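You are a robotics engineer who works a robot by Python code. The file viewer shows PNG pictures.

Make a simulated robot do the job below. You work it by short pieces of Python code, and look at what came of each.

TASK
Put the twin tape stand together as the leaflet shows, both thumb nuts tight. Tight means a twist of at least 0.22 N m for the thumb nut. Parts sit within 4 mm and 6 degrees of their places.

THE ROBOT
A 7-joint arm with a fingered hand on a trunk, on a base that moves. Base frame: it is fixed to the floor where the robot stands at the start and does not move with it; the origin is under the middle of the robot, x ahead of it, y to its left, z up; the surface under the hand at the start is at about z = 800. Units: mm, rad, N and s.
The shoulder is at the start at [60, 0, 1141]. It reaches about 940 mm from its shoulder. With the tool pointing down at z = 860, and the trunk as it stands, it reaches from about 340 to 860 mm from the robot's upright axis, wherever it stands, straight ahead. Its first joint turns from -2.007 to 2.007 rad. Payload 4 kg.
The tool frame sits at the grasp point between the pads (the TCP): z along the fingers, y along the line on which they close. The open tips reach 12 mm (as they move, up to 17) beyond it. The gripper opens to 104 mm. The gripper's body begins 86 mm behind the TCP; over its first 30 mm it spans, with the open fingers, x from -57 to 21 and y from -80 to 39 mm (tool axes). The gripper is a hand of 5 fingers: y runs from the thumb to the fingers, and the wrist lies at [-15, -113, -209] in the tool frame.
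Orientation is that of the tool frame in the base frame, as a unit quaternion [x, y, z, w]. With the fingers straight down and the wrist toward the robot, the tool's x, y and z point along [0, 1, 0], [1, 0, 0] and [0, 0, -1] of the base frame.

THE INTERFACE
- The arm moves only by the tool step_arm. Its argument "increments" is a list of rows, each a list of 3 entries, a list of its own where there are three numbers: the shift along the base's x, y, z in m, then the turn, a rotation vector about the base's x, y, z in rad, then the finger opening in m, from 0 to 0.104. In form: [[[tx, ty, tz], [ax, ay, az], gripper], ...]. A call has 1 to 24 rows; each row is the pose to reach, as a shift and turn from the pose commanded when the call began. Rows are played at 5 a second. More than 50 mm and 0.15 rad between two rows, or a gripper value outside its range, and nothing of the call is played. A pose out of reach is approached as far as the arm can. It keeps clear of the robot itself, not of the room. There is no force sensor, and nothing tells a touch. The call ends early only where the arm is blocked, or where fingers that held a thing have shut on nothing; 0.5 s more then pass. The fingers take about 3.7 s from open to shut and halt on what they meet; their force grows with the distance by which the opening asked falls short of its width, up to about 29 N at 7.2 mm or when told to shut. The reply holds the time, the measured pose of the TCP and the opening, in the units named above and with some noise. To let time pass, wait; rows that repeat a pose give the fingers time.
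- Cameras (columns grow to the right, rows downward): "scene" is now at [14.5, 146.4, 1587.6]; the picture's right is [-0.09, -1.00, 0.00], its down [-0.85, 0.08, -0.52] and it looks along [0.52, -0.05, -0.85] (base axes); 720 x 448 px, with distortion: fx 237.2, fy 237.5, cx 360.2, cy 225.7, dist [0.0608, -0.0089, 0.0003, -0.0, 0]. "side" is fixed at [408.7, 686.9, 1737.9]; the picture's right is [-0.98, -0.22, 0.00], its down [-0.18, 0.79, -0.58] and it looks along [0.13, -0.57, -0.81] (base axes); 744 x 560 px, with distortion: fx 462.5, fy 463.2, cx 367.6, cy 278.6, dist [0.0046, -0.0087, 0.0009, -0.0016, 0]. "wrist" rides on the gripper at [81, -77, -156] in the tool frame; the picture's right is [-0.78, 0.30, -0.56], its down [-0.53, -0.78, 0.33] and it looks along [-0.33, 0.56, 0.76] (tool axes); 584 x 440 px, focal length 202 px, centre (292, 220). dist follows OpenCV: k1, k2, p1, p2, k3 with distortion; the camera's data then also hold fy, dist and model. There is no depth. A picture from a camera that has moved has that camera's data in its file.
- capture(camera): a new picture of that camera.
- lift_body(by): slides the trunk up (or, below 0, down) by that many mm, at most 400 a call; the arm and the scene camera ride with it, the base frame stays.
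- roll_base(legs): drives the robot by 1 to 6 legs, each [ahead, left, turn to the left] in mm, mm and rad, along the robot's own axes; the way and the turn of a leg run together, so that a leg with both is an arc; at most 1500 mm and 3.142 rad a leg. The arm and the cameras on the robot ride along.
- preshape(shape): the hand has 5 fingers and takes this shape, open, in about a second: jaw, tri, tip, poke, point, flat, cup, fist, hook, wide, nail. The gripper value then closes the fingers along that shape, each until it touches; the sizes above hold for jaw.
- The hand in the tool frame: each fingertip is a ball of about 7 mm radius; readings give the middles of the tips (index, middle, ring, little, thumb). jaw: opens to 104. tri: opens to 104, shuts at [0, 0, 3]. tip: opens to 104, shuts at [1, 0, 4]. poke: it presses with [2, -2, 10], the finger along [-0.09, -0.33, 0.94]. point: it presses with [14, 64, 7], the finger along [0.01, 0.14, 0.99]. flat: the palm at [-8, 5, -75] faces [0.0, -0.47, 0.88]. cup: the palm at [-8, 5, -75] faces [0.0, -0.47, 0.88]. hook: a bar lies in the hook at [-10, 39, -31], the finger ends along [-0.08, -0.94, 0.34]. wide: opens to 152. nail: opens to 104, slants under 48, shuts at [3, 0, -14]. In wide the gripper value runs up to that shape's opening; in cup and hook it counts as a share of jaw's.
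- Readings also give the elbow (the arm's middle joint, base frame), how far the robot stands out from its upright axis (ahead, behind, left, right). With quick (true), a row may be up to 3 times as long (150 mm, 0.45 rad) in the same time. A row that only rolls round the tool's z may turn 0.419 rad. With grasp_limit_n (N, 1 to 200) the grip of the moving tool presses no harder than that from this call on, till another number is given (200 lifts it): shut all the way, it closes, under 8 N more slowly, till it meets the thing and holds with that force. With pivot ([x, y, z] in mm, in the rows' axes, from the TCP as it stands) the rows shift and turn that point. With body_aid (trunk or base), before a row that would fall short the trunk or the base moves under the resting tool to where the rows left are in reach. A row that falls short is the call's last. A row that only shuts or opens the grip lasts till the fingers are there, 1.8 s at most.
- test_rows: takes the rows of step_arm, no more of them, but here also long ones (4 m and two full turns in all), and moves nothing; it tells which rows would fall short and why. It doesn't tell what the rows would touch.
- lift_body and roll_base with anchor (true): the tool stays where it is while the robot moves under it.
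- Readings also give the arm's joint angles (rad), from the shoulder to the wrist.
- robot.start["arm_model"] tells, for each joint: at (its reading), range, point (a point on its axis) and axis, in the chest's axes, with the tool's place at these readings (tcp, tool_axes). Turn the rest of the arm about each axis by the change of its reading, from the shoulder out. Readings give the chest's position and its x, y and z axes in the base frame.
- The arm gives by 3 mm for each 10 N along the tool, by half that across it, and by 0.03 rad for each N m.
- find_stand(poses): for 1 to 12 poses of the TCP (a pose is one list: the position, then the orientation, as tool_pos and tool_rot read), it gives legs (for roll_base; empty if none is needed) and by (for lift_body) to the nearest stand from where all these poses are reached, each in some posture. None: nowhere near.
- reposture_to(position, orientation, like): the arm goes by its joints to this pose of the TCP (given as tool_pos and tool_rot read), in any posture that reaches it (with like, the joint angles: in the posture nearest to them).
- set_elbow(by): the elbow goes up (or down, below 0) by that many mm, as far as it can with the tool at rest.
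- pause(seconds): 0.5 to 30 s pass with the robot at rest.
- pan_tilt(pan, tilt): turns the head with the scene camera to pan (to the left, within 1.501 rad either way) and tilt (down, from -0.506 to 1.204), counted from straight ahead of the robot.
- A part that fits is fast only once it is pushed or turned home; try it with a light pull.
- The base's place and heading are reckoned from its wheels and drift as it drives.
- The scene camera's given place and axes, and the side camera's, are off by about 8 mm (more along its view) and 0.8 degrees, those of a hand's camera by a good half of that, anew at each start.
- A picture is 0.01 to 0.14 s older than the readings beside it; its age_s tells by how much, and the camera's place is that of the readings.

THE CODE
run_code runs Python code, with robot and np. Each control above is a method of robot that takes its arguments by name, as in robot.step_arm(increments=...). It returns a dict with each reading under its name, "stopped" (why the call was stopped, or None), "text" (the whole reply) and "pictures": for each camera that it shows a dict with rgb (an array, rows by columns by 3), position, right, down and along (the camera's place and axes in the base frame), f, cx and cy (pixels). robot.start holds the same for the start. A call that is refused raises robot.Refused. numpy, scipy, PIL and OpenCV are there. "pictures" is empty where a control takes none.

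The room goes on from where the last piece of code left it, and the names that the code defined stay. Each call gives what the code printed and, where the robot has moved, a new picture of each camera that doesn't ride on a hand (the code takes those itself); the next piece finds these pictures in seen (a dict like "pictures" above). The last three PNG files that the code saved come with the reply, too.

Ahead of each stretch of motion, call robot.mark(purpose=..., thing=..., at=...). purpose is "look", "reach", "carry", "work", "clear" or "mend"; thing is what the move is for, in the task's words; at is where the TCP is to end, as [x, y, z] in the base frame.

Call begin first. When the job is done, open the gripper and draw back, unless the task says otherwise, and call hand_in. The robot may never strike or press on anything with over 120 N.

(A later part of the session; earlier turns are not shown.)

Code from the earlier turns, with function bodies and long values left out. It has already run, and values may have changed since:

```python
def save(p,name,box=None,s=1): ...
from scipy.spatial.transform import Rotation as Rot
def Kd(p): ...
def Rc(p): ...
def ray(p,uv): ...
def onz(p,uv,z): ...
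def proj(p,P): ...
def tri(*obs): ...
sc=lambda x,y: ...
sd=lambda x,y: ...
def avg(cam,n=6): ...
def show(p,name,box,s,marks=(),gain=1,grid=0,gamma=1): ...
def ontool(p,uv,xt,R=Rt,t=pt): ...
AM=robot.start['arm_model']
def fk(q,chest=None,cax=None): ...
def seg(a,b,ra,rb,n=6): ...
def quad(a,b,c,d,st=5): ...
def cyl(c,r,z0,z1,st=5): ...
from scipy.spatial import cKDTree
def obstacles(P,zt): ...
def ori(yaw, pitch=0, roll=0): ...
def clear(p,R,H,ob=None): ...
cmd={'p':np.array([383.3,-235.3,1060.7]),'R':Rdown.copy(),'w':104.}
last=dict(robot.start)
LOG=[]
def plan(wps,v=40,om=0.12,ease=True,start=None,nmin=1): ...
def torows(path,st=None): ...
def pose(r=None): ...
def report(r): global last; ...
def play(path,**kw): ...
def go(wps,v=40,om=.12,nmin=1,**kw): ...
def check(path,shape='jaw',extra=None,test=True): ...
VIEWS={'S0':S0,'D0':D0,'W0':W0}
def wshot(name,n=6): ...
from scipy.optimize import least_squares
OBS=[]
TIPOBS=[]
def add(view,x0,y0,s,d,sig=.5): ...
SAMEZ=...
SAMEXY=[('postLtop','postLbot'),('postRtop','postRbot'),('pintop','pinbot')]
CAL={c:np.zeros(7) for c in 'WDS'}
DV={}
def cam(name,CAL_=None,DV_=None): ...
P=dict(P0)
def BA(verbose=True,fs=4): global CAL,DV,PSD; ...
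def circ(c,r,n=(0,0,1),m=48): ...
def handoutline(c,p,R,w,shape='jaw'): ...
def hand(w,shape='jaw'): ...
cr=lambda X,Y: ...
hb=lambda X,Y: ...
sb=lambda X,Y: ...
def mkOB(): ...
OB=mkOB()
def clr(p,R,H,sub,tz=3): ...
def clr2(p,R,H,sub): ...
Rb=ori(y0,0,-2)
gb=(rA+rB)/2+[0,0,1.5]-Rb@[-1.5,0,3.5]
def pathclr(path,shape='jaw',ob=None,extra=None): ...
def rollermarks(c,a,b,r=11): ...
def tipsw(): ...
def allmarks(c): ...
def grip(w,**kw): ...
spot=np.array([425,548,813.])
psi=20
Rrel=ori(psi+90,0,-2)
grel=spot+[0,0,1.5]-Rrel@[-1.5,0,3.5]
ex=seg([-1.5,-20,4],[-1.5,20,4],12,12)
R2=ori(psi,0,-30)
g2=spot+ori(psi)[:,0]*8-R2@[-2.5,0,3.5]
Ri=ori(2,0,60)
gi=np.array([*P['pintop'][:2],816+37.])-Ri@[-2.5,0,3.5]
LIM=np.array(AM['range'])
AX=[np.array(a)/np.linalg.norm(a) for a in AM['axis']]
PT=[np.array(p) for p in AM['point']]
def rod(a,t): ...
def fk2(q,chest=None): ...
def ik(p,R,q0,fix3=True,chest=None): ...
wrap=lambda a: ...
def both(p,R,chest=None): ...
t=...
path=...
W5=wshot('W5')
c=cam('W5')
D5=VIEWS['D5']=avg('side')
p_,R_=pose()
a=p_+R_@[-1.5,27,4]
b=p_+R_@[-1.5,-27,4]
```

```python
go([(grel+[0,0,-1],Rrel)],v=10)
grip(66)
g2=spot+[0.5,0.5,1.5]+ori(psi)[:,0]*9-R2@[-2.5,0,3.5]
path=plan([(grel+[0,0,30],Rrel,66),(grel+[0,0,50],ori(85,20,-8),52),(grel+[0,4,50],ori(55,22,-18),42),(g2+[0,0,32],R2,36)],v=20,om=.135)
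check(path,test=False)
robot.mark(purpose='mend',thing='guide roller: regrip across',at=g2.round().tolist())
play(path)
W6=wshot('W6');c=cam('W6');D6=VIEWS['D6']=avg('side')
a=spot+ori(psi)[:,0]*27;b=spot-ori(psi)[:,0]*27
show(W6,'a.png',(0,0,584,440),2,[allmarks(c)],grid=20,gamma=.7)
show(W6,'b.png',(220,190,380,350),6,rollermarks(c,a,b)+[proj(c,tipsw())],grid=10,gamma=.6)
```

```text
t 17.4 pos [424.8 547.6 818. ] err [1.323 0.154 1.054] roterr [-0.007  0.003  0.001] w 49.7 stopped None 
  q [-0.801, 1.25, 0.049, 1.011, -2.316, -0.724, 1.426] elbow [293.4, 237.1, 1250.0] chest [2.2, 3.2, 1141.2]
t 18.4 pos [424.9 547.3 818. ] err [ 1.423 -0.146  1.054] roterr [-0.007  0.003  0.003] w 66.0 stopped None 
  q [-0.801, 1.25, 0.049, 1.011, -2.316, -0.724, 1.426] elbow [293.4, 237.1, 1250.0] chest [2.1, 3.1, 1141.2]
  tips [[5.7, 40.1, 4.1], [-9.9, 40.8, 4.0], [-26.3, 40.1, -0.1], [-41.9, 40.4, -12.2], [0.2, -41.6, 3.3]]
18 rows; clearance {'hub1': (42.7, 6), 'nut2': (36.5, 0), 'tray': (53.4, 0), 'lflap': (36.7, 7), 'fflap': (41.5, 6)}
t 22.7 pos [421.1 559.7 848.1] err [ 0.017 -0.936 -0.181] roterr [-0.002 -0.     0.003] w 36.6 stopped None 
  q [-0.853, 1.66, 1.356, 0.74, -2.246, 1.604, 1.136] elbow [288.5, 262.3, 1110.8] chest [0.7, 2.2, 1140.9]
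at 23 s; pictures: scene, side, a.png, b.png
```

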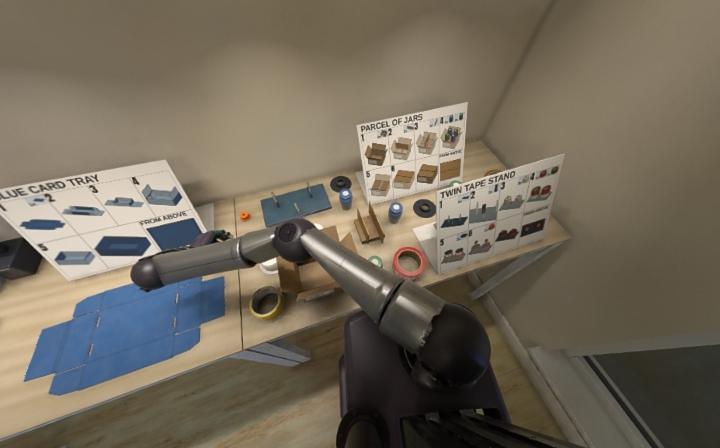

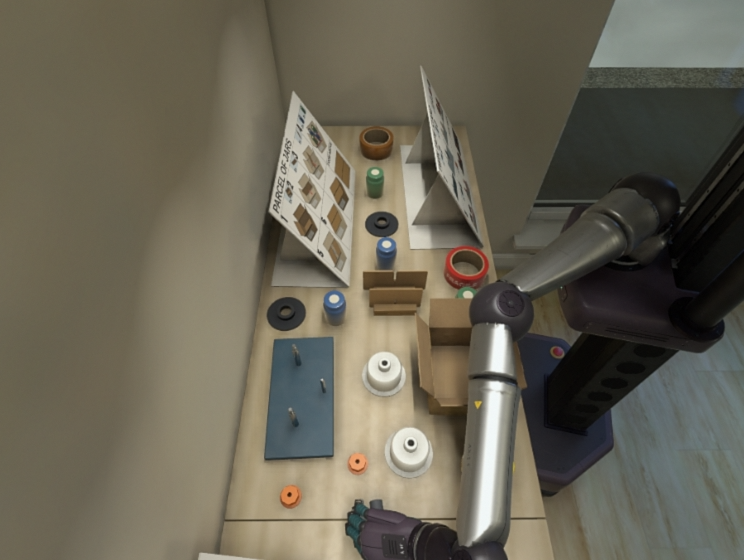

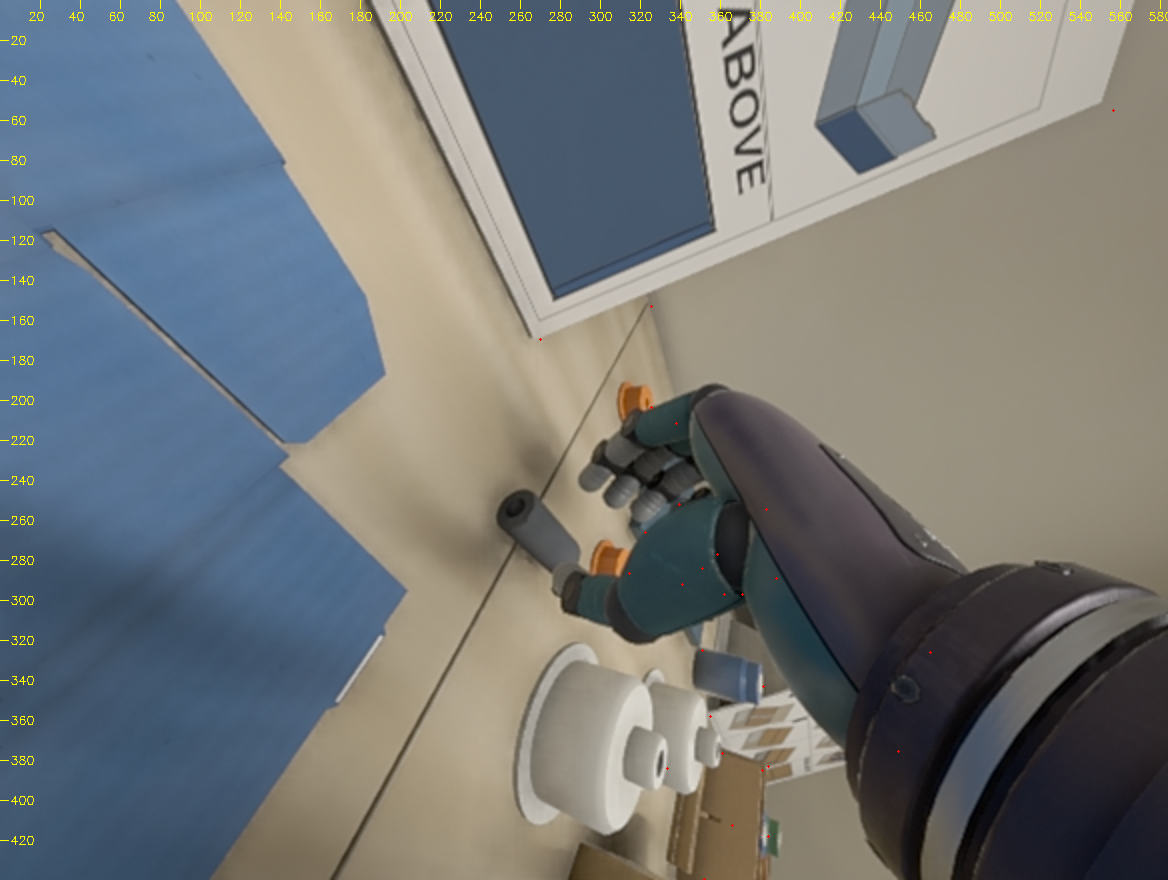

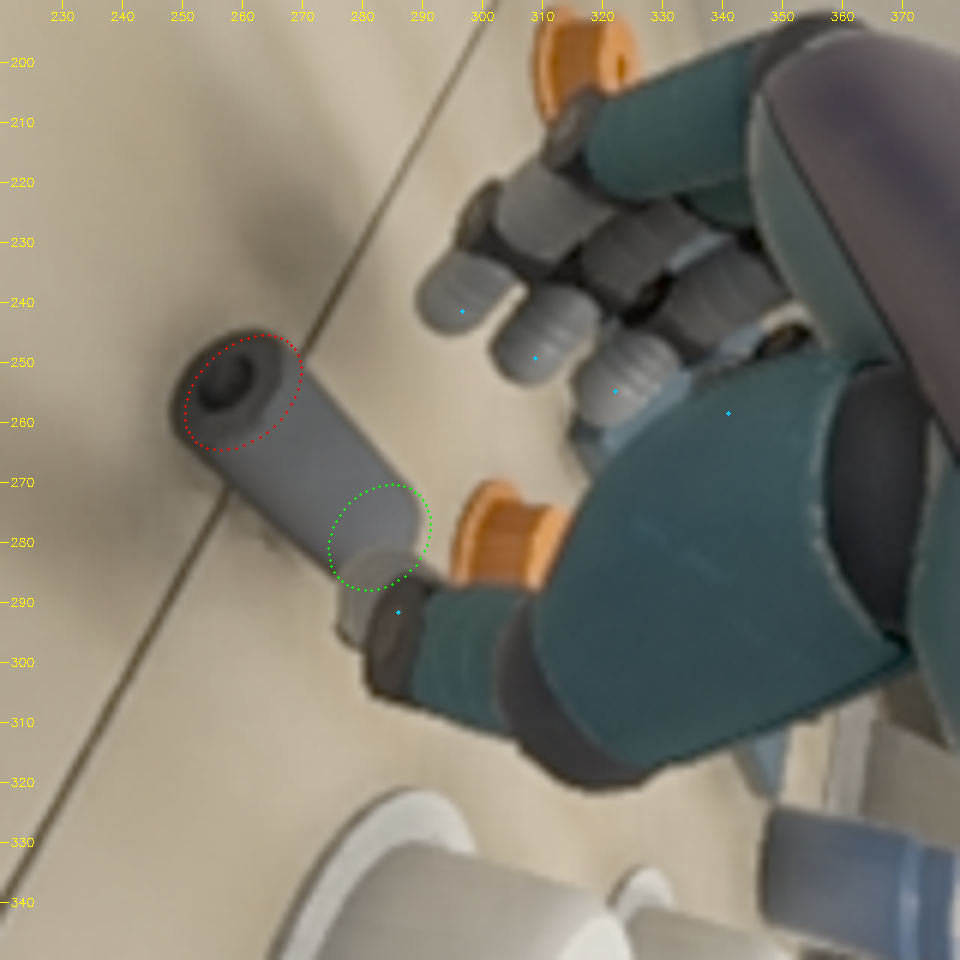

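```python
for n in [k for k in VIEWS if k[0]=='W']:
    v=VIEWS[n];print(n,v['tR'].T@(v['position']-v['tp']),Rot.from_matrix(v['tR'].T@Rc(v)).as_rotvec()*1000,'tcp in cam',Rc(v).T@(v['tp']-v['position']),*((Rc(v).T@(v['cmd']['p']-v['position']),) if 'cmd' in v else ()))
for cm,r in LOG:
    t,R_,_=fk(r['joint angles'],np.array(r['chest position']),r['chest axes']);p_,Rr=pose(r)
    print(r['t'],p_-cm['p'],t-cm['p'],Rot.from_matrix(Rr@cm['R'].T).as_rotvec()*1000,Rot.from_matrix(R_@cm['R'].T).as_rotvec()*1000)
show(W5,'a.png',(60,330,440,440),3,grid=10,gamma=.7)
show(W6,'b.png',(240,300,410,440),6,grid=10,gamma=.7)
```

```text
W0 [  80.208  -76.687 -155.3  ] [-673.878  670.937 2507.824] tcp in cam [ -1.464  34.77  187.692]
W1 [  82.606  -77.644 -154.255] [-677.737  670.718 2507.672] tcp in cam [  0.756  34.785 188.245] [ -1.637  35.735 186.702]
W2 [  80.741  -77.868 -154.774] [-672.116  669.817 2507.401] tcp in cam [ -0.158  33.932 188.128] [ -0.774  33.818 188.616]
W3 [  82.66   -76.921 -154.56 ] [-670.169  671.83  2508.82 ] tcp in cam [  1.413  35.829 188.01 ] [  0.651  35.193 187.362]
W4 [  81.8    -78.184 -155.899] [-673.648  665.904 2507.171] tcp in cam [  0.039  34.119 189.581] [ -0.452  32.65  188.822]
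W5 [  80.269  -78.063 -154.937] [-671.681  667.112 2507.336] tcp in cam [ -0.409  33.292 188.228] [ -1.398  33.351 187.78 ]
W6 [  82.485  -77.221 -154.301] [-668.901  673.784 2508.882] tcp in cam [  1.622  35.684 187.863] [  1.52   34.885 187.353]
4.3 [2.4 1.8 0.1] [ 1.819  1.1   -1.103] [1.625 3.937 3.701] [0.483 0.885 1.853]
6.2 [ 0.316 -0.58   0.441] [-0.123  0.039 -0.579] [-4.713 -0.612 -0.017] [-5.098  1.333  1.077]
8.8 [ 1.158 -0.057 -0.246] [ 0.75  -0.237 -1.183] [ 2.283  0.696 -0.252] [-0.467  1.312 -3.245]
10.3 [ 1.558 -0.257 -1.246] [ 0.996  0.357 -1.299] [ 2.41   2.691 -0.254] [ 2.363  1.77  -2.65 ]
11.8 [ 1.358 -0.757 -0.746] [ 0.413 -0.136 -0.883] [ 4.44   2.561 -2.214] [ 2.582  2.051 -1.735]
16.8 [0.623 0.854 0.254] [1.138 1.667 1.495] [-2.456  1.989  0.598] [-4.649 -0.457  1.58 ]
17.4 [1.323 0.154 1.054] [-0.479  0.442  0.654] [-6.74   3.263  0.535] [-5.977  3.107  1.522]
18.4 [ 1.423 -0.146  1.054] [-0.547  0.374  0.751] [-6.774  3.226  2.853] [-5.877  3.006  1.522]
22.7 [ 0.017 -0.936 -0.181] [-1.316 -1.177 -2.03 ] [-2.172 -0.328  2.536] [-0.929  0.404  1.85 ]
at 23 s; pictures: a.png, b.png
```

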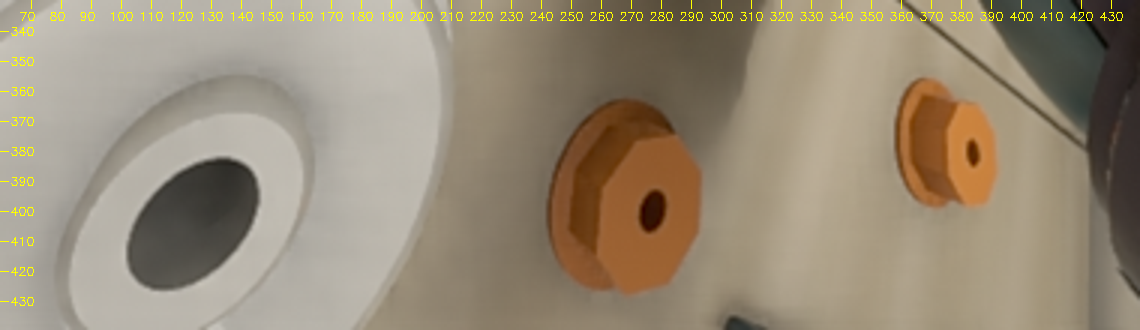

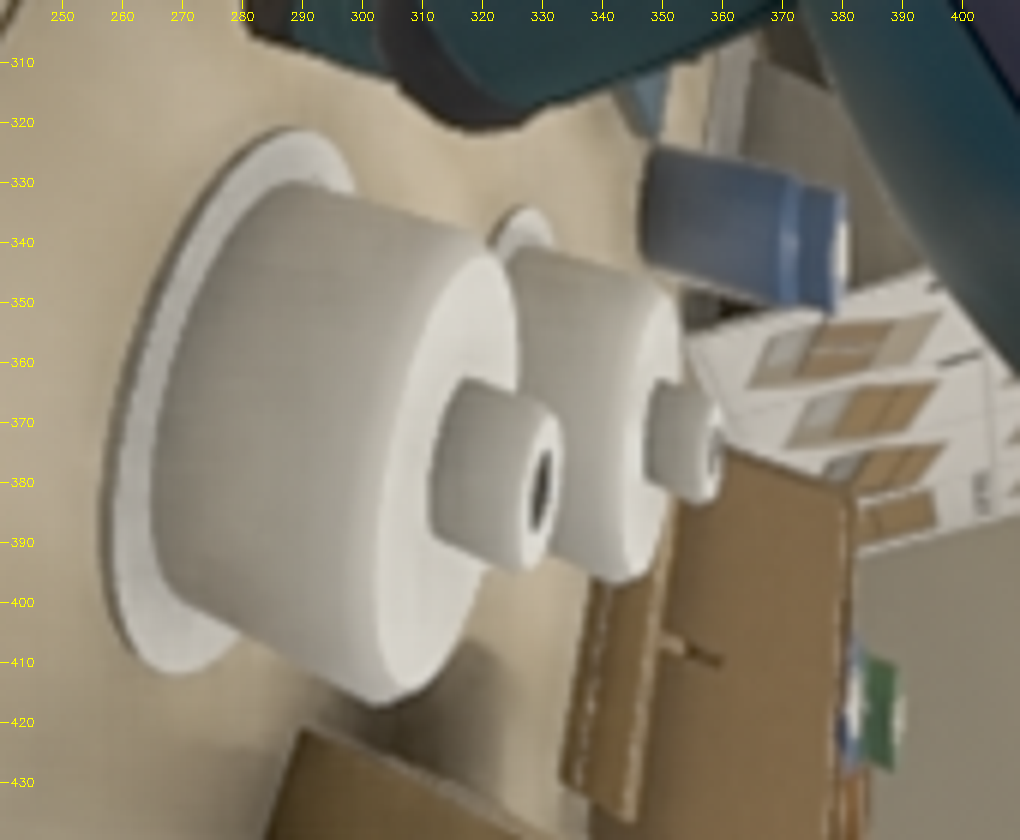

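```python
MP=np.array([81.3,-77.4,-155.5]);MR=Rot.from_rotvec(np.array([-672.6,670,2507.9])/1000).as_matrix()
def cam(name,CAL_=None,DV_=None):
    p=VIEWS[name];x=(CAL_ or CAL)[name[0]];q=dict(p)
    if name[0]=='W':
        dv=(DV if DV_ is None else DV_).get(name,np.zeros(6))
        q['tp']=p['tp']+dv[:3];q['tR']=Rot.from_rotvec(dv[3:]/1000).as_matrix()@p['tR'];R=q['tR']@MR;o=q['tp']+q['tR']@MP
    else: R=Rot.from_matrix(Rc(p)).as_matrix();o=p['position']
    R2_=R@Rot.from_rotvec(x[3:6]/1000).as_matrix()
    q.update(position=o+R@x[:3],right=R2_[:,0],down=R2_[:,1],along=R2_[:,2],f=p['f']*(1+x[6]/1000),fy=p.get('fy',p['f'])*(1+x[6]/1000),cx=p['cx']-.5,cy=p['cy']-.5)
    return q
def BA(verbose=True,fs=4):
    global CAL,DV,PSD
    names=sorted({o[1] for o in OBS});vs=sorted({o[0] for o in OBS+TIPOBS}|{'W'+o[0][1:] for o in TIPOBS});wv=[v for v in vs if v[0]=='W']
    for n in names:
        if n not in P: P[n]=tri(*[(cam(o[0]),o[2]) for o in OBS if o[1]==n])[0]
    ix={n:i for i,n in enumerate(names)};n0=21+6*len(wv)
    G={v:([ix[o[1]] for o in OBS if o[0]==v],np.array([o[2] for o in OBS if o[0]==v]),np.array([o[3] for o in OBS if o[0]==v])) for v in vs}
    def un(x): return {c:x[7*i:7*i+7] for i,c in enumerate('WDS')},{v:x[21+6*i:27+6*i] for i,v in enumerate(wv)},x[n0:].reshape(-1,3)
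    def res(x):
        C,D,X=un(x);cs={v:cam(v,C,D) for v in vs};r=[]
        for v in vs:
            if len(G[v][0]): r.append(((proj(cs[v],X[G[v][0]])-G[v][1])/G[v][2][:,None]).ravel())
        for v,k,uv,sg in TIPOBS:
            w_=cs['W'+v[1:]];r.append((proj(cs[v],w_['tR']@w_['tips'][k]+w_['tp'])[0]-uv)/sg)
        r.append([(X[ix[a],2]-X[ix[b],2])/.2 for a,b in SAMEZ if a in ix and b in ix])
        for a,b in SAMEXY:
            if a in ix and b in ix: r.append((X[ix[a],:2]-X[ix[b],:2])/.1)
        r+=[C['W']/[5,5,6,8,8,8,fs],C['D']/[8,8,12,14,14,14,fs],C['S']/[8,8,12,14,14,14,fs]]+[D[v]/[.5,.5,.5,2,2,2] for v in wv]
        return np.concatenate(r)
    x0=np.concatenate([CAL[c] for c in 'WDS']+[DV.get(v,np.zeros(6)) for v in wv]+[P[n] for n in names])
    s=least_squares(res,x0,loss='soft_l1',f_scale=2,max_nfev=25)
    CAL,DV,X=un(s.x);sdv=np.sqrt(np.diag(np.linalg.pinv(s.jac.T@s.jac)));PSD={n:sdv[n0+3*i:n0+3*i+3] for n,i in ix.items()}
    for n in names: P[n]=X[ix[n]]
    print('rms',np.sqrt(np.mean(s.fun**2)),CAL,'sdW',sdv[:7])
    for v,k,uv,sg in OBS:
        e=proj(cam(v),P[k])[0]-uv
        if np.abs(e).max()/sg>2.2: print('out',v,k,e)
    for v in wv: print(v,DV[v].round(1))
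    for n in names:
        if n[:3] in('hub','nut','pos','pin','dis','red','pla','tbl'): print(n,P[n].round(1),PSD[n].round(1))
add('W5',60,330,3,dict(hub1=(195,223),nut2=(652,210),nut1=(973,152)),.5)
add('W6',240,300,6,dict(hub1=(541,486),hub2=(714,448),jarB1=(840,250)),.4)
add('W6',220,190,6,dict(nut1=(621,66)),.4)
add('W3',220,190,6,dict(jarG=(183,304)),.6)
add('W4',220,190,6,dict(jarG=(323,226)),.6)
add('W3',0,0,2,dict(postLtop=(857,306),postRtop=(897,419),pintop=(824,351),farflapL=(778,126),farflapR=(833,325)),.7)
BA()
c=cam('W6');e=onz(c,(220+226.5/6-.5,190+381.5/6-.5),813);print(e,a)
show(W6,'b.png',(220,190,380,350),6,rollermarks(c,a,b)+[proj(c,c['tips']@c['tR'].T+c['tp'])],grid=10,gamma=.6)
```

```text
rms 0.5727289420087298 {'W': array([-2.067, -5.446, -4.728, 10.883, -6.175, -8.324, -1.68 ]), 'D': array([-2.017,  3.408, -0.908,  7.449, -1.17 ,  3.265,  0.431]), 'S': array([-2.223, -3.658, 10.506, 11.618, -0.777,  9.434,  2.178])} sdW [0.517 0.53  0.886 1.56  1.538 1.412 2.348]
out D0 rimFR [-1.361 -0.754]
W0 [ 0.3 -0.1  0.1 -0.1 -0.3 -0.4]
W1 [-0.1 -0.5 -0.2  0.2 -0.5 -0.4]
W2 [-0.3  0.3  0.1  0.  -0.5  0.4]
W3 [-0.1  0.2 -0.1 -0.4 -0.1  0.4]
W4 [-0.   0.3  0.1 -0.3  0.1 -0.2]
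W5 [ 0.4 -0.1  0.1 -0.2  0.2  0.6]
W6 [-0.2 -0.  -0.2  0.7  0.3  0.1]
disc1 [724.9 170.2 817.3] [0.9 0.8 1. ]
disc2 [ 563.2 -156.3  817.3] [1.1 1.2 1. ]
hub1 [390.5 422.4 866.3] [0.5 0.6 0.7]
hub2 [469.9 275.4 866.3] [0.5 0.6 0.7]
nut1 [590.8 547.7 819.8] [0.7 0.7 0.8]
nut2 [482.9 464.2 819.9] [0.6 0.6 0.8]
pinbot [583.6 342.9 815.8] [0.7 0.7 0.8]
pintop [583.6 342.9 875.1] [0.7 0.7 0.9]
plateBL [658.6 495.9 815.7] [1.  1.  0.9]
plateBR [725.9 248.3 815.7] [1.1 0.9 0.8]
plateFL [531.6 460.9 815.8] [0.8 0.9 0.8]
plateFR [599.3 213.1 815.7] [1.  0.9 0.8]
postLbot [619.9 421.  815.8] [0.7 0.8 0.9]
postLtop [619.9 421.  898.7] [0.7 0.8 0.8]
postRbot [655.2 293.8 815.9] [0.8 0.7 0.8]
postRtop [655.2 293.8 898.7] [0.8 0.7 0.8]
red [327.  -39.4 846. ] [0.8 1.2 1.8]
tblBack [694.9 610.6 799.7] [1.6 1.4 1.7]
[415.05  574.214 813.   ] [415.765 573.372 813.   ]
at 23 s; pictures: b.png
```

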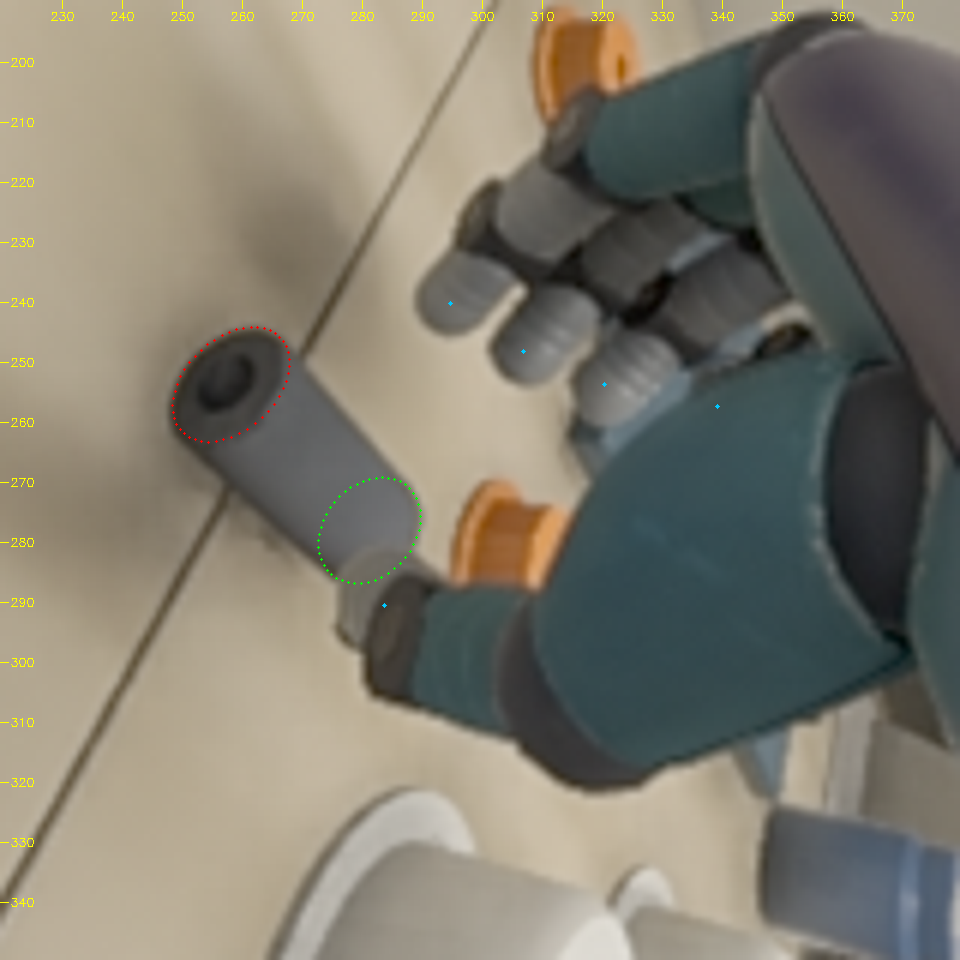

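```python
ZT=800.
g2=np.array([425,548.5,811+1.8])+ori(psi)[:,0]*9-R2@[-2.5,0,3.5]
go([(g2+[0,.8,0],R2,36)],v=15)
grip(13,grasp_limit_n=10)
W7=wshot('W7');c=cam('W7');a[2]=b[2]=811
show(W7,'b.png',(220,190,380,350),6,rollermarks(c,a,b)+[proj(c,tipsw())],grid=10,gamma=.6)
```

```text
t 23.9 pos [421.8 562.1 815.8] err [1.217 0.664 1.219] roterr [-0.002 -0.     0.003] w 37.2 stopped None 
  q [-0.881, 1.714, 1.353, 0.679, -2.272, 1.56, 1.145] elbow [281.9, 264.5, 1091.8] chest [0.6, 2.2, 1140.5]
t 25.4 pos [421.4 561.  814.2] err [ 0.817 -0.436 -0.381] roterr [ 0.003 -0.004  0.001] w 23.7 stopped None 
  q [-0.881, 1.714, 1.351, 0.679, -2.274, 1.559, 1.147] elbow [280.2, 267.2, 1089.2] chest [0.6, 2.0, 1140.5]
  tips [[6.6, 18.8, 3.7], [-10.8, 17.6, 2.7], [-26.5, 14.1, 0.5], [-42.1, 16.6, -11.8], [1.4, -14.0, 1.0]]
at 25 s; pictures: scene, side, b.png
```

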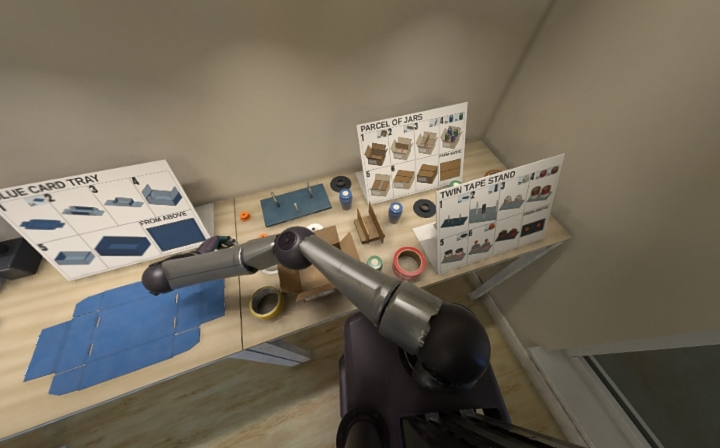

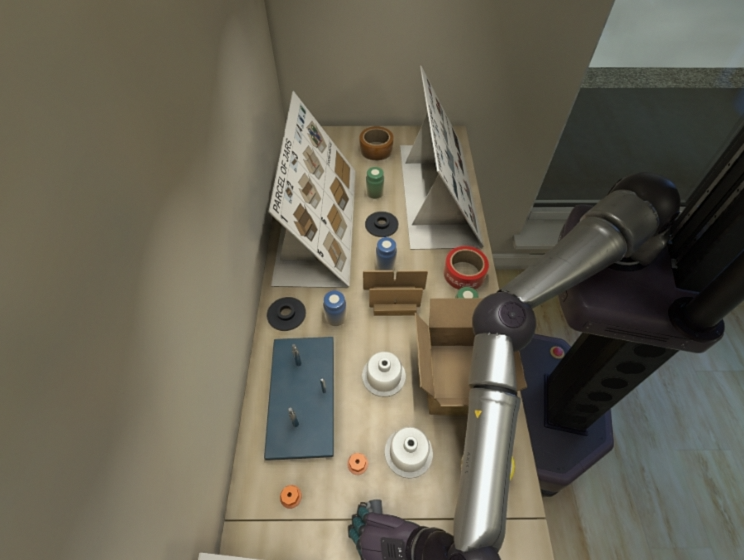

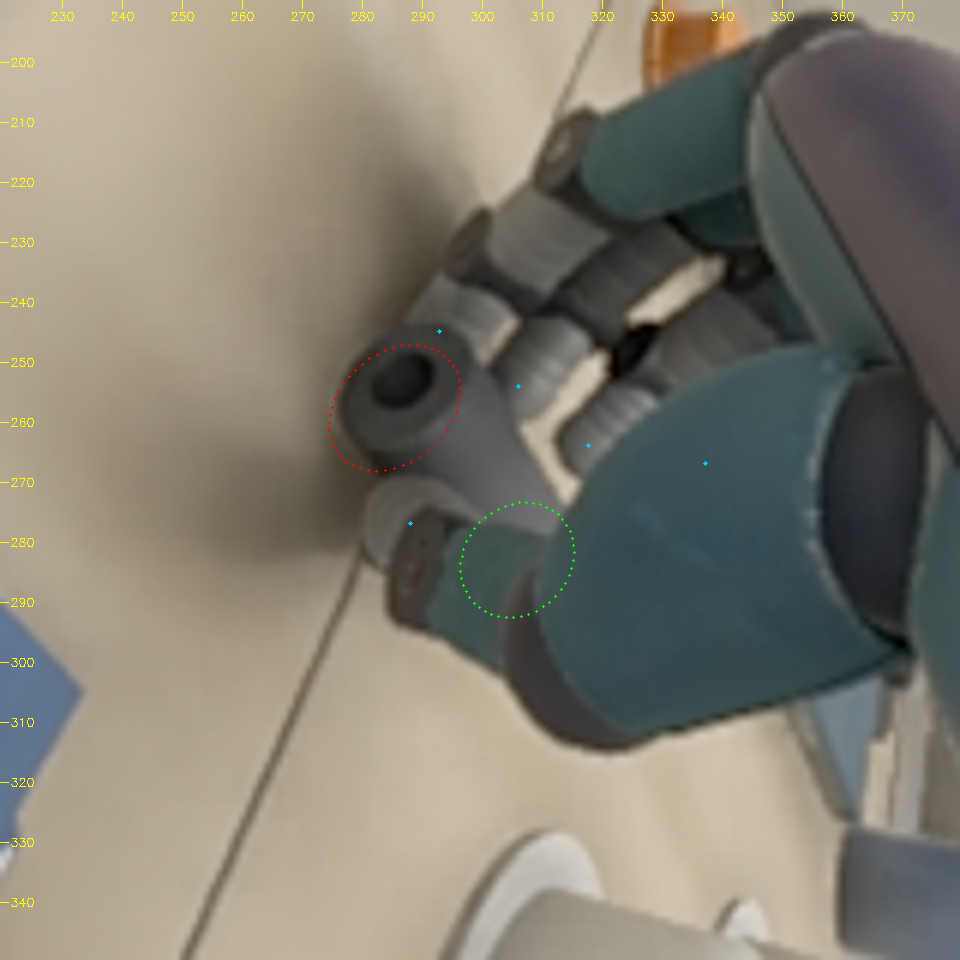

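```python
OB.update(mkOB());allt={'all':cKDTree(np.vstack([t.data for t in OB.values()]))}
def armspheres(J): return np.vstack([seg(J[1],J[3],60,55,8),seg(J[3],J[5],55,42,10)])
def jcheck(q0,q1,w,extra=None,n=16,shape='jaw'):
    for s in np.linspace(0,1,n):
        q=q0*(1-s)+q1*s;p,R,J,_=fk2(q);H=hand(w,shape)
        if extra is not None: H=np.vstack([H,extra])
        print(round(s,2),p.round(),'elbow',J[3].round(),clr2(p,R,H,OB),clr2(np.zeros(3),np.eye(3),armspheres(J),OB))
u30=np.array([np.cos(np.radians(30)),0,-.5]);exr=seg(np.array([-2.5,0,3.5])+u30*8,np.array([-2.5,0,3.5])-u30*27,12,12)
Ri=ori(3,0,60);gi=np.array([*P['pintop'][:2],815+36.])-Ri@[-2.5,1.5,3.5]
q0,e=ik(g2+[10,-10,110],ori(20,0,-20),last['joint angles']);print(q0,e)
q1=both(gi+[0,0,80],Ri)[0];q1,e=ik(gi+[0,0,80],Ri,q1);print(q1,e)
jcheck(q0,q1,22,exr)
path=plan([(g2+[5,-5,50],ori(20,0,-27)),([465,505,945],ori(18,0,-5)),([540,400,965],ori(10,0,35)),(gi+[0,0,76],Ri)],om=.13);check(path,extra=exr)
```

```text
[-0.676  1.479  1.351  0.997 -2.084  1.573  1.232] 0.0
[-0.333  0.965  0.     1.716  2.37   0.796 -1.56 ] 0.0
0.0 [431. 551. 925.] elbow [ 332.  220. 1173.] (85.6, 'hub1') (inf, 'rflap')
0.07 [387. 523. 892.] elbow [ 336.  213. 1185.] (36.5, 'hub1') (inf, 'rflap')
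0.13 [342. 492. 871.] elbow [ 339.  206. 1197.] (8.4, 'hub1') (inf, 'rflap')
0.2 [299. 462. 861.] elbow [ 342.  198. 1208.] (11.2, 'hub1') (inf, 'rflap')
0.27 [258. 437. 862.] elbow [ 344.  190. 1220.] (-6.5, 'yellow') (inf, 'rflap')
0.33 [224. 420. 871.] elbow [ 346.  182. 1232.] (-6.8, 'yellow') (inf, 'rflap')
0.4 [197. 413. 886.] elbow [ 347.  174. 1243.] (4.6, 'yellow') (99.7, 'lflap')
0.47 [183. 417. 904.] elbow [ 348.  165. 1255.] (11.9, 'yellow') (79.0, 'lflap')
0.53 [183. 430. 921.] elbow [ 348.  157. 1266.] (22.0, 'yellow') (62.4, 'lflap')
0.6 [200. 449. 936.] elbow [ 347.  148. 1277.] (24.9, 'lflap') (42.8, 'fflap')
0.67 [235. 468. 945.] elbow [ 346.  139. 1288.] (20.0, 'lflap') (35.7, 'fflap')
0.73 [288. 480. 949.] elbow [ 344.  131. 1299.] (14.0, 'fflap') (36.2, 'fflap')
0.8 [355. 478. 949.] elbow [ 342.  122. 1309.] (23.4, 'fflap') (38.2, 'fflap')
0.87 [432. 456. 945.] elbow [ 339.  113. 1320.] (40.2, 'fflap') (40.8, 'fflap')
0.93 [511. 411. 939.] elbow [ 336.  105. 1330.] (45.1, 'fflap') (44.9, 'fflap')
1.0 [582. 341. 935.] elbow [ 332.   96. 1340.] (28.3, 'postRtop') (63.7, 'fflap')
15 rows; clearance {'nut2': (53.8, 0), 'postRtop': (27.4, 14), 'fflap': (58.6, 14)}
every row is in reach
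fingertips at the last pose, as now bent (base frame): [[601.0, 349.0, 934.0], [601.0, 340.0, 919.0], [597.0, 330.0, 906.0], [600.0, 311.0, 900.0], [569.0, 342.0, 931.0]]
at 25 s; pictures: scene, side
```

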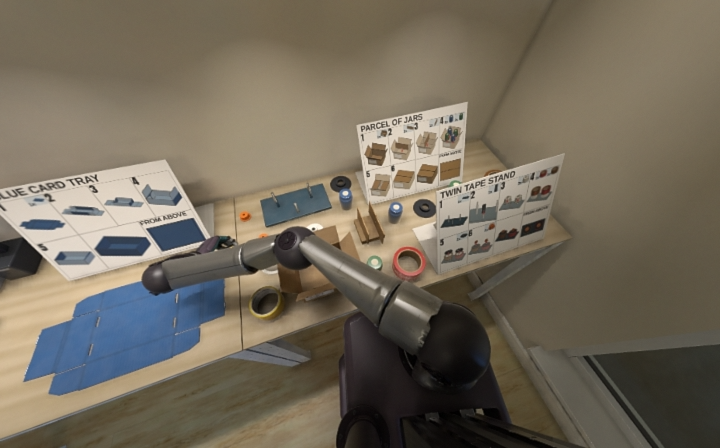

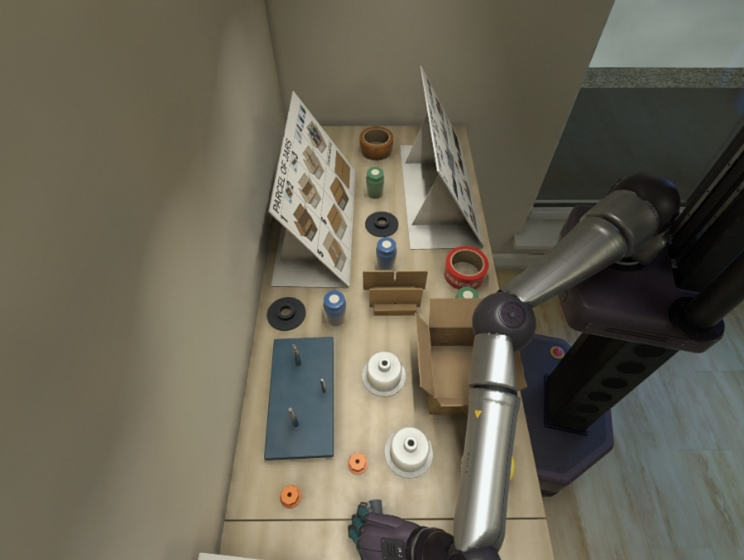

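```python
def flip(q): q=q.copy();q[4:]=wrap(np.array([q[4]+np.pi,-q[5],q[6]+np.pi]));return q
q1=flip(q1);print(q1)
q0,e=ik(g2+[5,-5,85],ori(20,0,-24),last['joint angles'])
jcheck(q0,q1,22,exr)
```

```text
[-0.333  0.965  0.     1.716 -0.771 -0.796  1.581]
0.0 [426. 556. 900.] elbow [ 317.  239. 1151.] (74.6, 'hub1') (inf, 'rflap')
0.07 [424. 571. 887.] elbow [ 323.  231. 1164.] (81.3, 'nut2') (inf, 'rflap')
0.13 [420. 581. 874.] elbow [ 328.  223. 1178.] (77.9, 'tray') (inf, 'rflap')
0.2 [415. 585. 860.] elbow [ 333.  215. 1191.] (72.0, 'tray') (inf, 'rflap')
0.27 [410. 584. 846.] elbow [ 337.  206. 1204.] (68.4, 'tray') (inf, 'rflap')
0.33 [406. 578. 834.] elbow [ 340.  197. 1218.] (67.1, 'tray') (inf, 'rflap')
0.4 [405. 569. 825.] elbow [ 343.  187. 1231.] (63.9, 'nut2') (97.7, 'lflap')
0.47 [407. 556. 818.] elbow [ 345.  177. 1244.] (49.8, 'nut2') (80.5, 'lflap')
0.53 [413. 540. 816.] elbow [ 346.  167. 1256.] (29.9, 'nut2') (61.0, 'lflap')
0.6 [424. 523. 818.] elbow [ 346.  157. 1269.] (6.9, 'nut2') (42.8, 'fflap')
0.67 [440. 503. 825.] elbow [ 346.  147. 1281.] (-2.8, 'nut2') (31.5, 'fflap')
0.73 [462. 480. 836.] elbow [ 344.  137. 1294.] (-10.2, 'nut2') (33.4, 'fflap')
0.8 [488. 453. 853.] elbow [ 342.  126. 1306.] (-9.7, 'nut2') (36.5, 'fflap')
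0.87 [518. 422. 875.] elbow [ 339.  116. 1317.] (23.8, 'plate') (40.0, 'fflap')
0.93 [550. 385. 902.] elbow [ 336.  106. 1329.] (41.6, 'plate') (44.3, 'fflap')
1.0 [582. 341. 935.] elbow [ 332.   96. 1340.] (28.3, 'postRtop') (63.7, 'fflap')
at 25 s; pictures: none, as the robot has not moved
```

```python
robot.mark(purpose='carry',thing='guide roller onto the front pin',at=gi.round().tolist())
path=plan([(g2+[5,-5,50],ori(20,0,-27)),([465,505,945],ori(18,0,-5)),([505,450,962],ori(14,0,16))],om=.13)
play(path);print(last['fingertips'])
W8=wshot('W8');c=cam('W8');D8=VIEWS['D8']=avg('side')
show(W8,'a.png',(0,0,584,440),2,[allmarks(c)],grid=20,gamma=.7)
```

```text
t 27.8 pos [506.6 450.6 961.6] err [ 1.6  0.6 -0.4] roterr [-0.    -0.002  0.002] w 20.2 stopped None 
  q [-0.014, 1.658, 1.707, 1.56, -2.241, 1.309, 1.45] elbow [407.2, 8.2, 1112.4] chest [2.1, 1.2, 1143.4]
[[6.0, 17.8, 3.4], [-11.3, 17.1, 3.4], [-27.6, 11.8, 1.0], [-43.3, 14.3, -12.1], [1.1, -14.8, 1.8]]
at 28 s; pictures: scene, side, a.png
```

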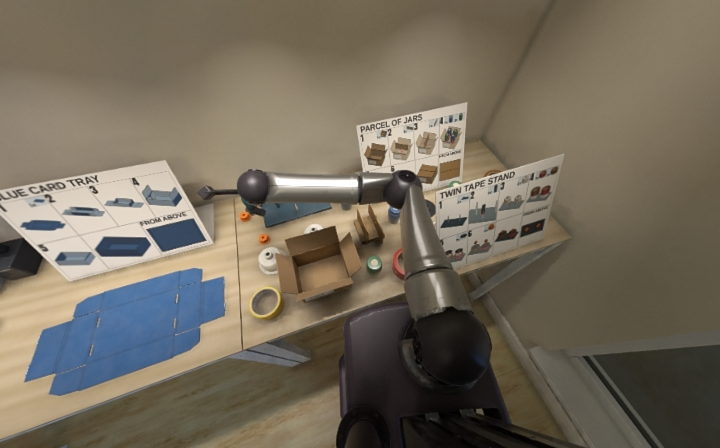

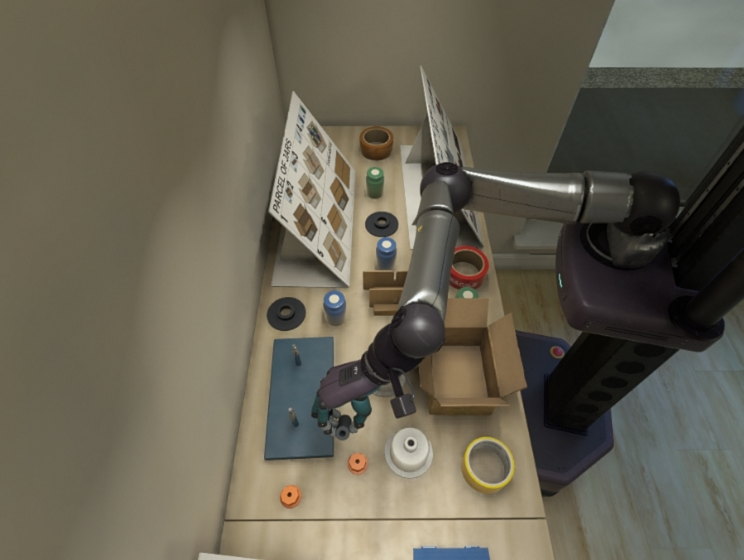

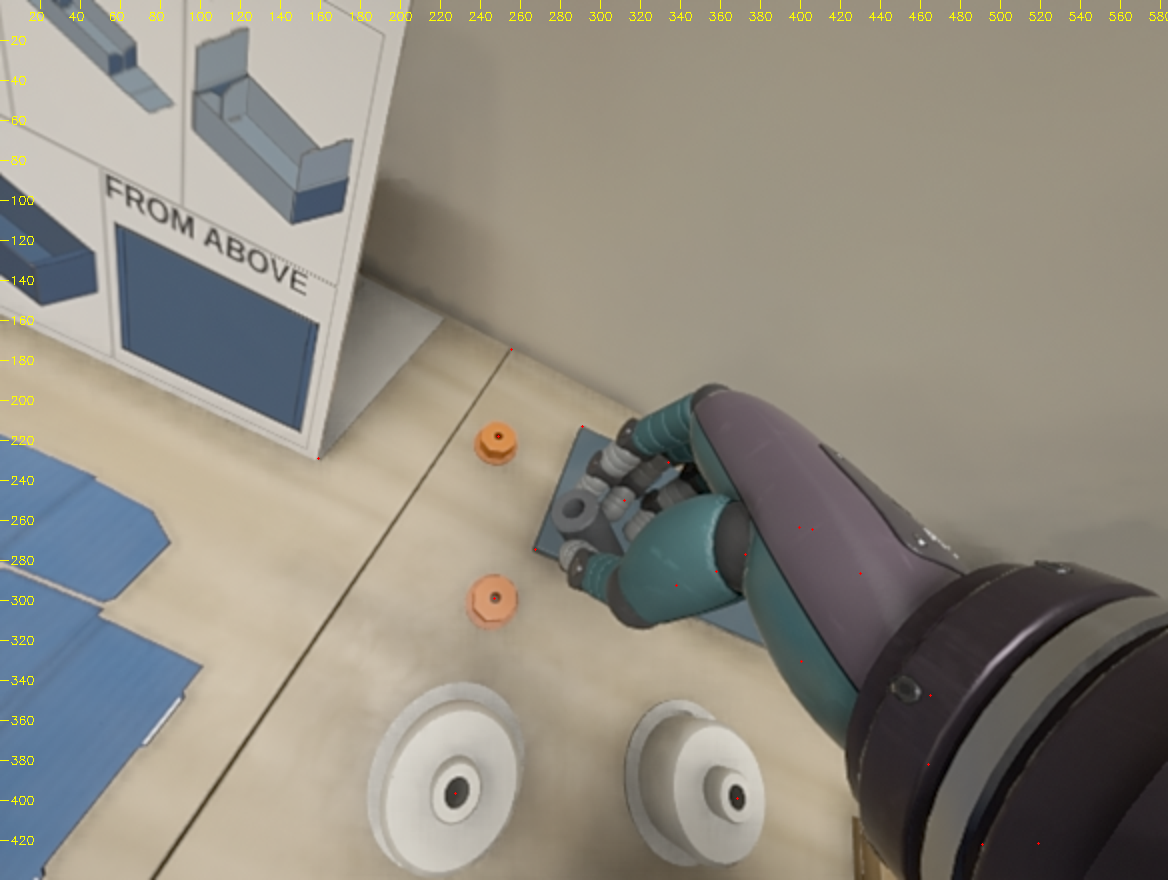

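```python
def simpath(path,q0=None,Wt=np.ones(7),sub=3,st=None,chest=None):
    q=np.array(last['joint angles'] if q0 is None else q0,float);out=[];p0,R0,_,_=fk2(q,chest)
    for p1,R1,w_ in path:
        rv=Rot.from_matrix(R1@R0.T).as_rotvec()
        for s in np.arange(1,sub+1)/sub:
            p=p0+(p1-p0)*s;R=Rot.from_rotvec(rv*s).as_matrix()@R0
            for it in range(30):
                t,Rq,J,A=fk2(q,chest);e=np.r_[(p-t)/300,Rot.from_matrix(R@Rq.T).as_rotvec()]
                if np.abs(e).max()<1e-3: break
                Jm=np.vstack([np.cross(A,t-J).T/300,A.T])*Wt
                dq=Wt*(Jm.T@np.linalg.solve(Jm@Jm.T+1e-3*np.eye(6),e));q=np.clip(q+dq,LIM[:,0],LIM[:,1])
        p0,R0=p1,R1;out.append((q.copy(),np.abs(e).max()))
    return out
st={'p':grel,'R':Rrel,'w':66}
pp=plan([(grel+[0,0,30],Rrel,66),(grel+[0,0,50],ori(85,20,-8),52),(grel+[0,4,50],ori(55,22,-18),42),(g2+[0,0,32],R2,36)],v=20,om=.135,start=st)
print(simpath(pp,[-0.801,1.25,0.049,1.011,-2.316,-0.724,1.426])[-1],'real',[-0.853,1.66,1.356,0.74,-2.246,1.604,1.136])
print(simpath(path,[-0.881,1.714,1.351,0.679,-2.274,1.559,1.147])[-1],'real',last['joint angles'])
nxt=plan([([555,385,960],ori(8,0,42)),(gi+[0,0,76],Ri),(gi+[0,0,6],Ri)],om=.13)
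q=np.array(last['joint angles'])
for q3 in(1.7,1.4,1.1,.8,.6,.4,.2,0):
    q[2]=q3;q,e=ik(cmd['p'],cmd['R'],q);o=simpath(nxt,q)
    print(q,fk2(q)[2][3].round(),'->',o[-1][0],round(o[-1][1],3),fk2(o[-1][0])[2][3].round(),min(clr2(np.zeros(3),np.eye(3),armspheres(fk2(x[0])[2]),OB) for x in o))
show(W8,'a.png',(255,225,335,305),12,grid=10,gamma=.55)
show(D8,'b.png',(305,390,375,450),14,grid=10,gamma=.7)
```

```text
(array([-0.855,  1.771,  1.629,  0.723, -2.527,  1.67 ,  1.059]), np.float64(0.0002879484561799472)) real [-0.853, 1.66, 1.356, 0.74, -2.246, 1.604, 1.136]
(array([-0.011,  1.646,  1.691,  1.563, -2.228,  1.299,  1.461]), np.float64(0.00018299641370996748)) real [-0.014, 1.658, 1.707, 1.56, -2.241, 1.309, 1.45]
[-0.012  1.655  1.7    1.562 -2.236  1.306  1.455] [ 410.    5. 1114.] -> [ 0.573  2.262  1.645  1.624 -2.419  0.509  1.409] 0.0 [ 288. -145.  921.] (-21.3, 'twin')
[-0.019  1.362  1.4    1.562 -2.     1.054  1.62 ] [ 404.    8. 1217.] -> [ 0.563  2.028  1.427  1.624 -2.605  0.367  1.859] 0.0 [ 327. -167.  989.] (-26.2, 'twin')
[-0.107  1.109  1.1    1.563 -1.793  0.802  1.726] [ 373.   35. 1300.] -> [ 0.537  1.905  1.318  1.624 -2.807  0.314  2.199] 0.0 [ 345. -168. 1029.] (-26.0, 'twin')
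[-0.256  0.931  0.8    1.563 -1.605  0.585  1.77 ] [ 333.   72. 1353.] -> [ 0.529  1.879  1.295  1.624 -2.862  0.306  2.286] 0.001 [ 349. -167. 1038.] (-25.5, 'twin')
[-0.377  0.852  0.6    1.563 -1.474  0.463  1.762] [ 306.   98. 1374.] -> [ 0.529  1.879  1.295  1.624 -2.862  0.306  2.286] 0.001 [ 349. -167. 1038.] (-25.5, 'twin')
[-0.508  0.799  0.4    1.563 -1.32   0.354  1.715] [ 280.  123. 1388.] -> [ 0.529  1.879  1.295  1.624 -2.862  0.306  2.286] 0.001 [ 349. -167. 1038.] (-25.5, 'twin')
[-0.646  0.769  0.2    1.563 -1.105  0.259  1.597] [ 256.  148. 1395.] -> [-0.457  1.176 -0.154  1.624 -0.663 -0.947  1.591] 0.0 [ 351.  144. 1278.] (27.9, 'fflap')
[-0.786  0.759  0.     1.563 -0.742  0.181  1.326] [ 231.  172. 1398.] -> [-0.205  1.177  0.165  1.624 -0.734 -0.797  1.359] 0.0 [ 378.   67. 1278.] (27.9, 'fflap')
at 28 s; pictures: a.png, b.png
```

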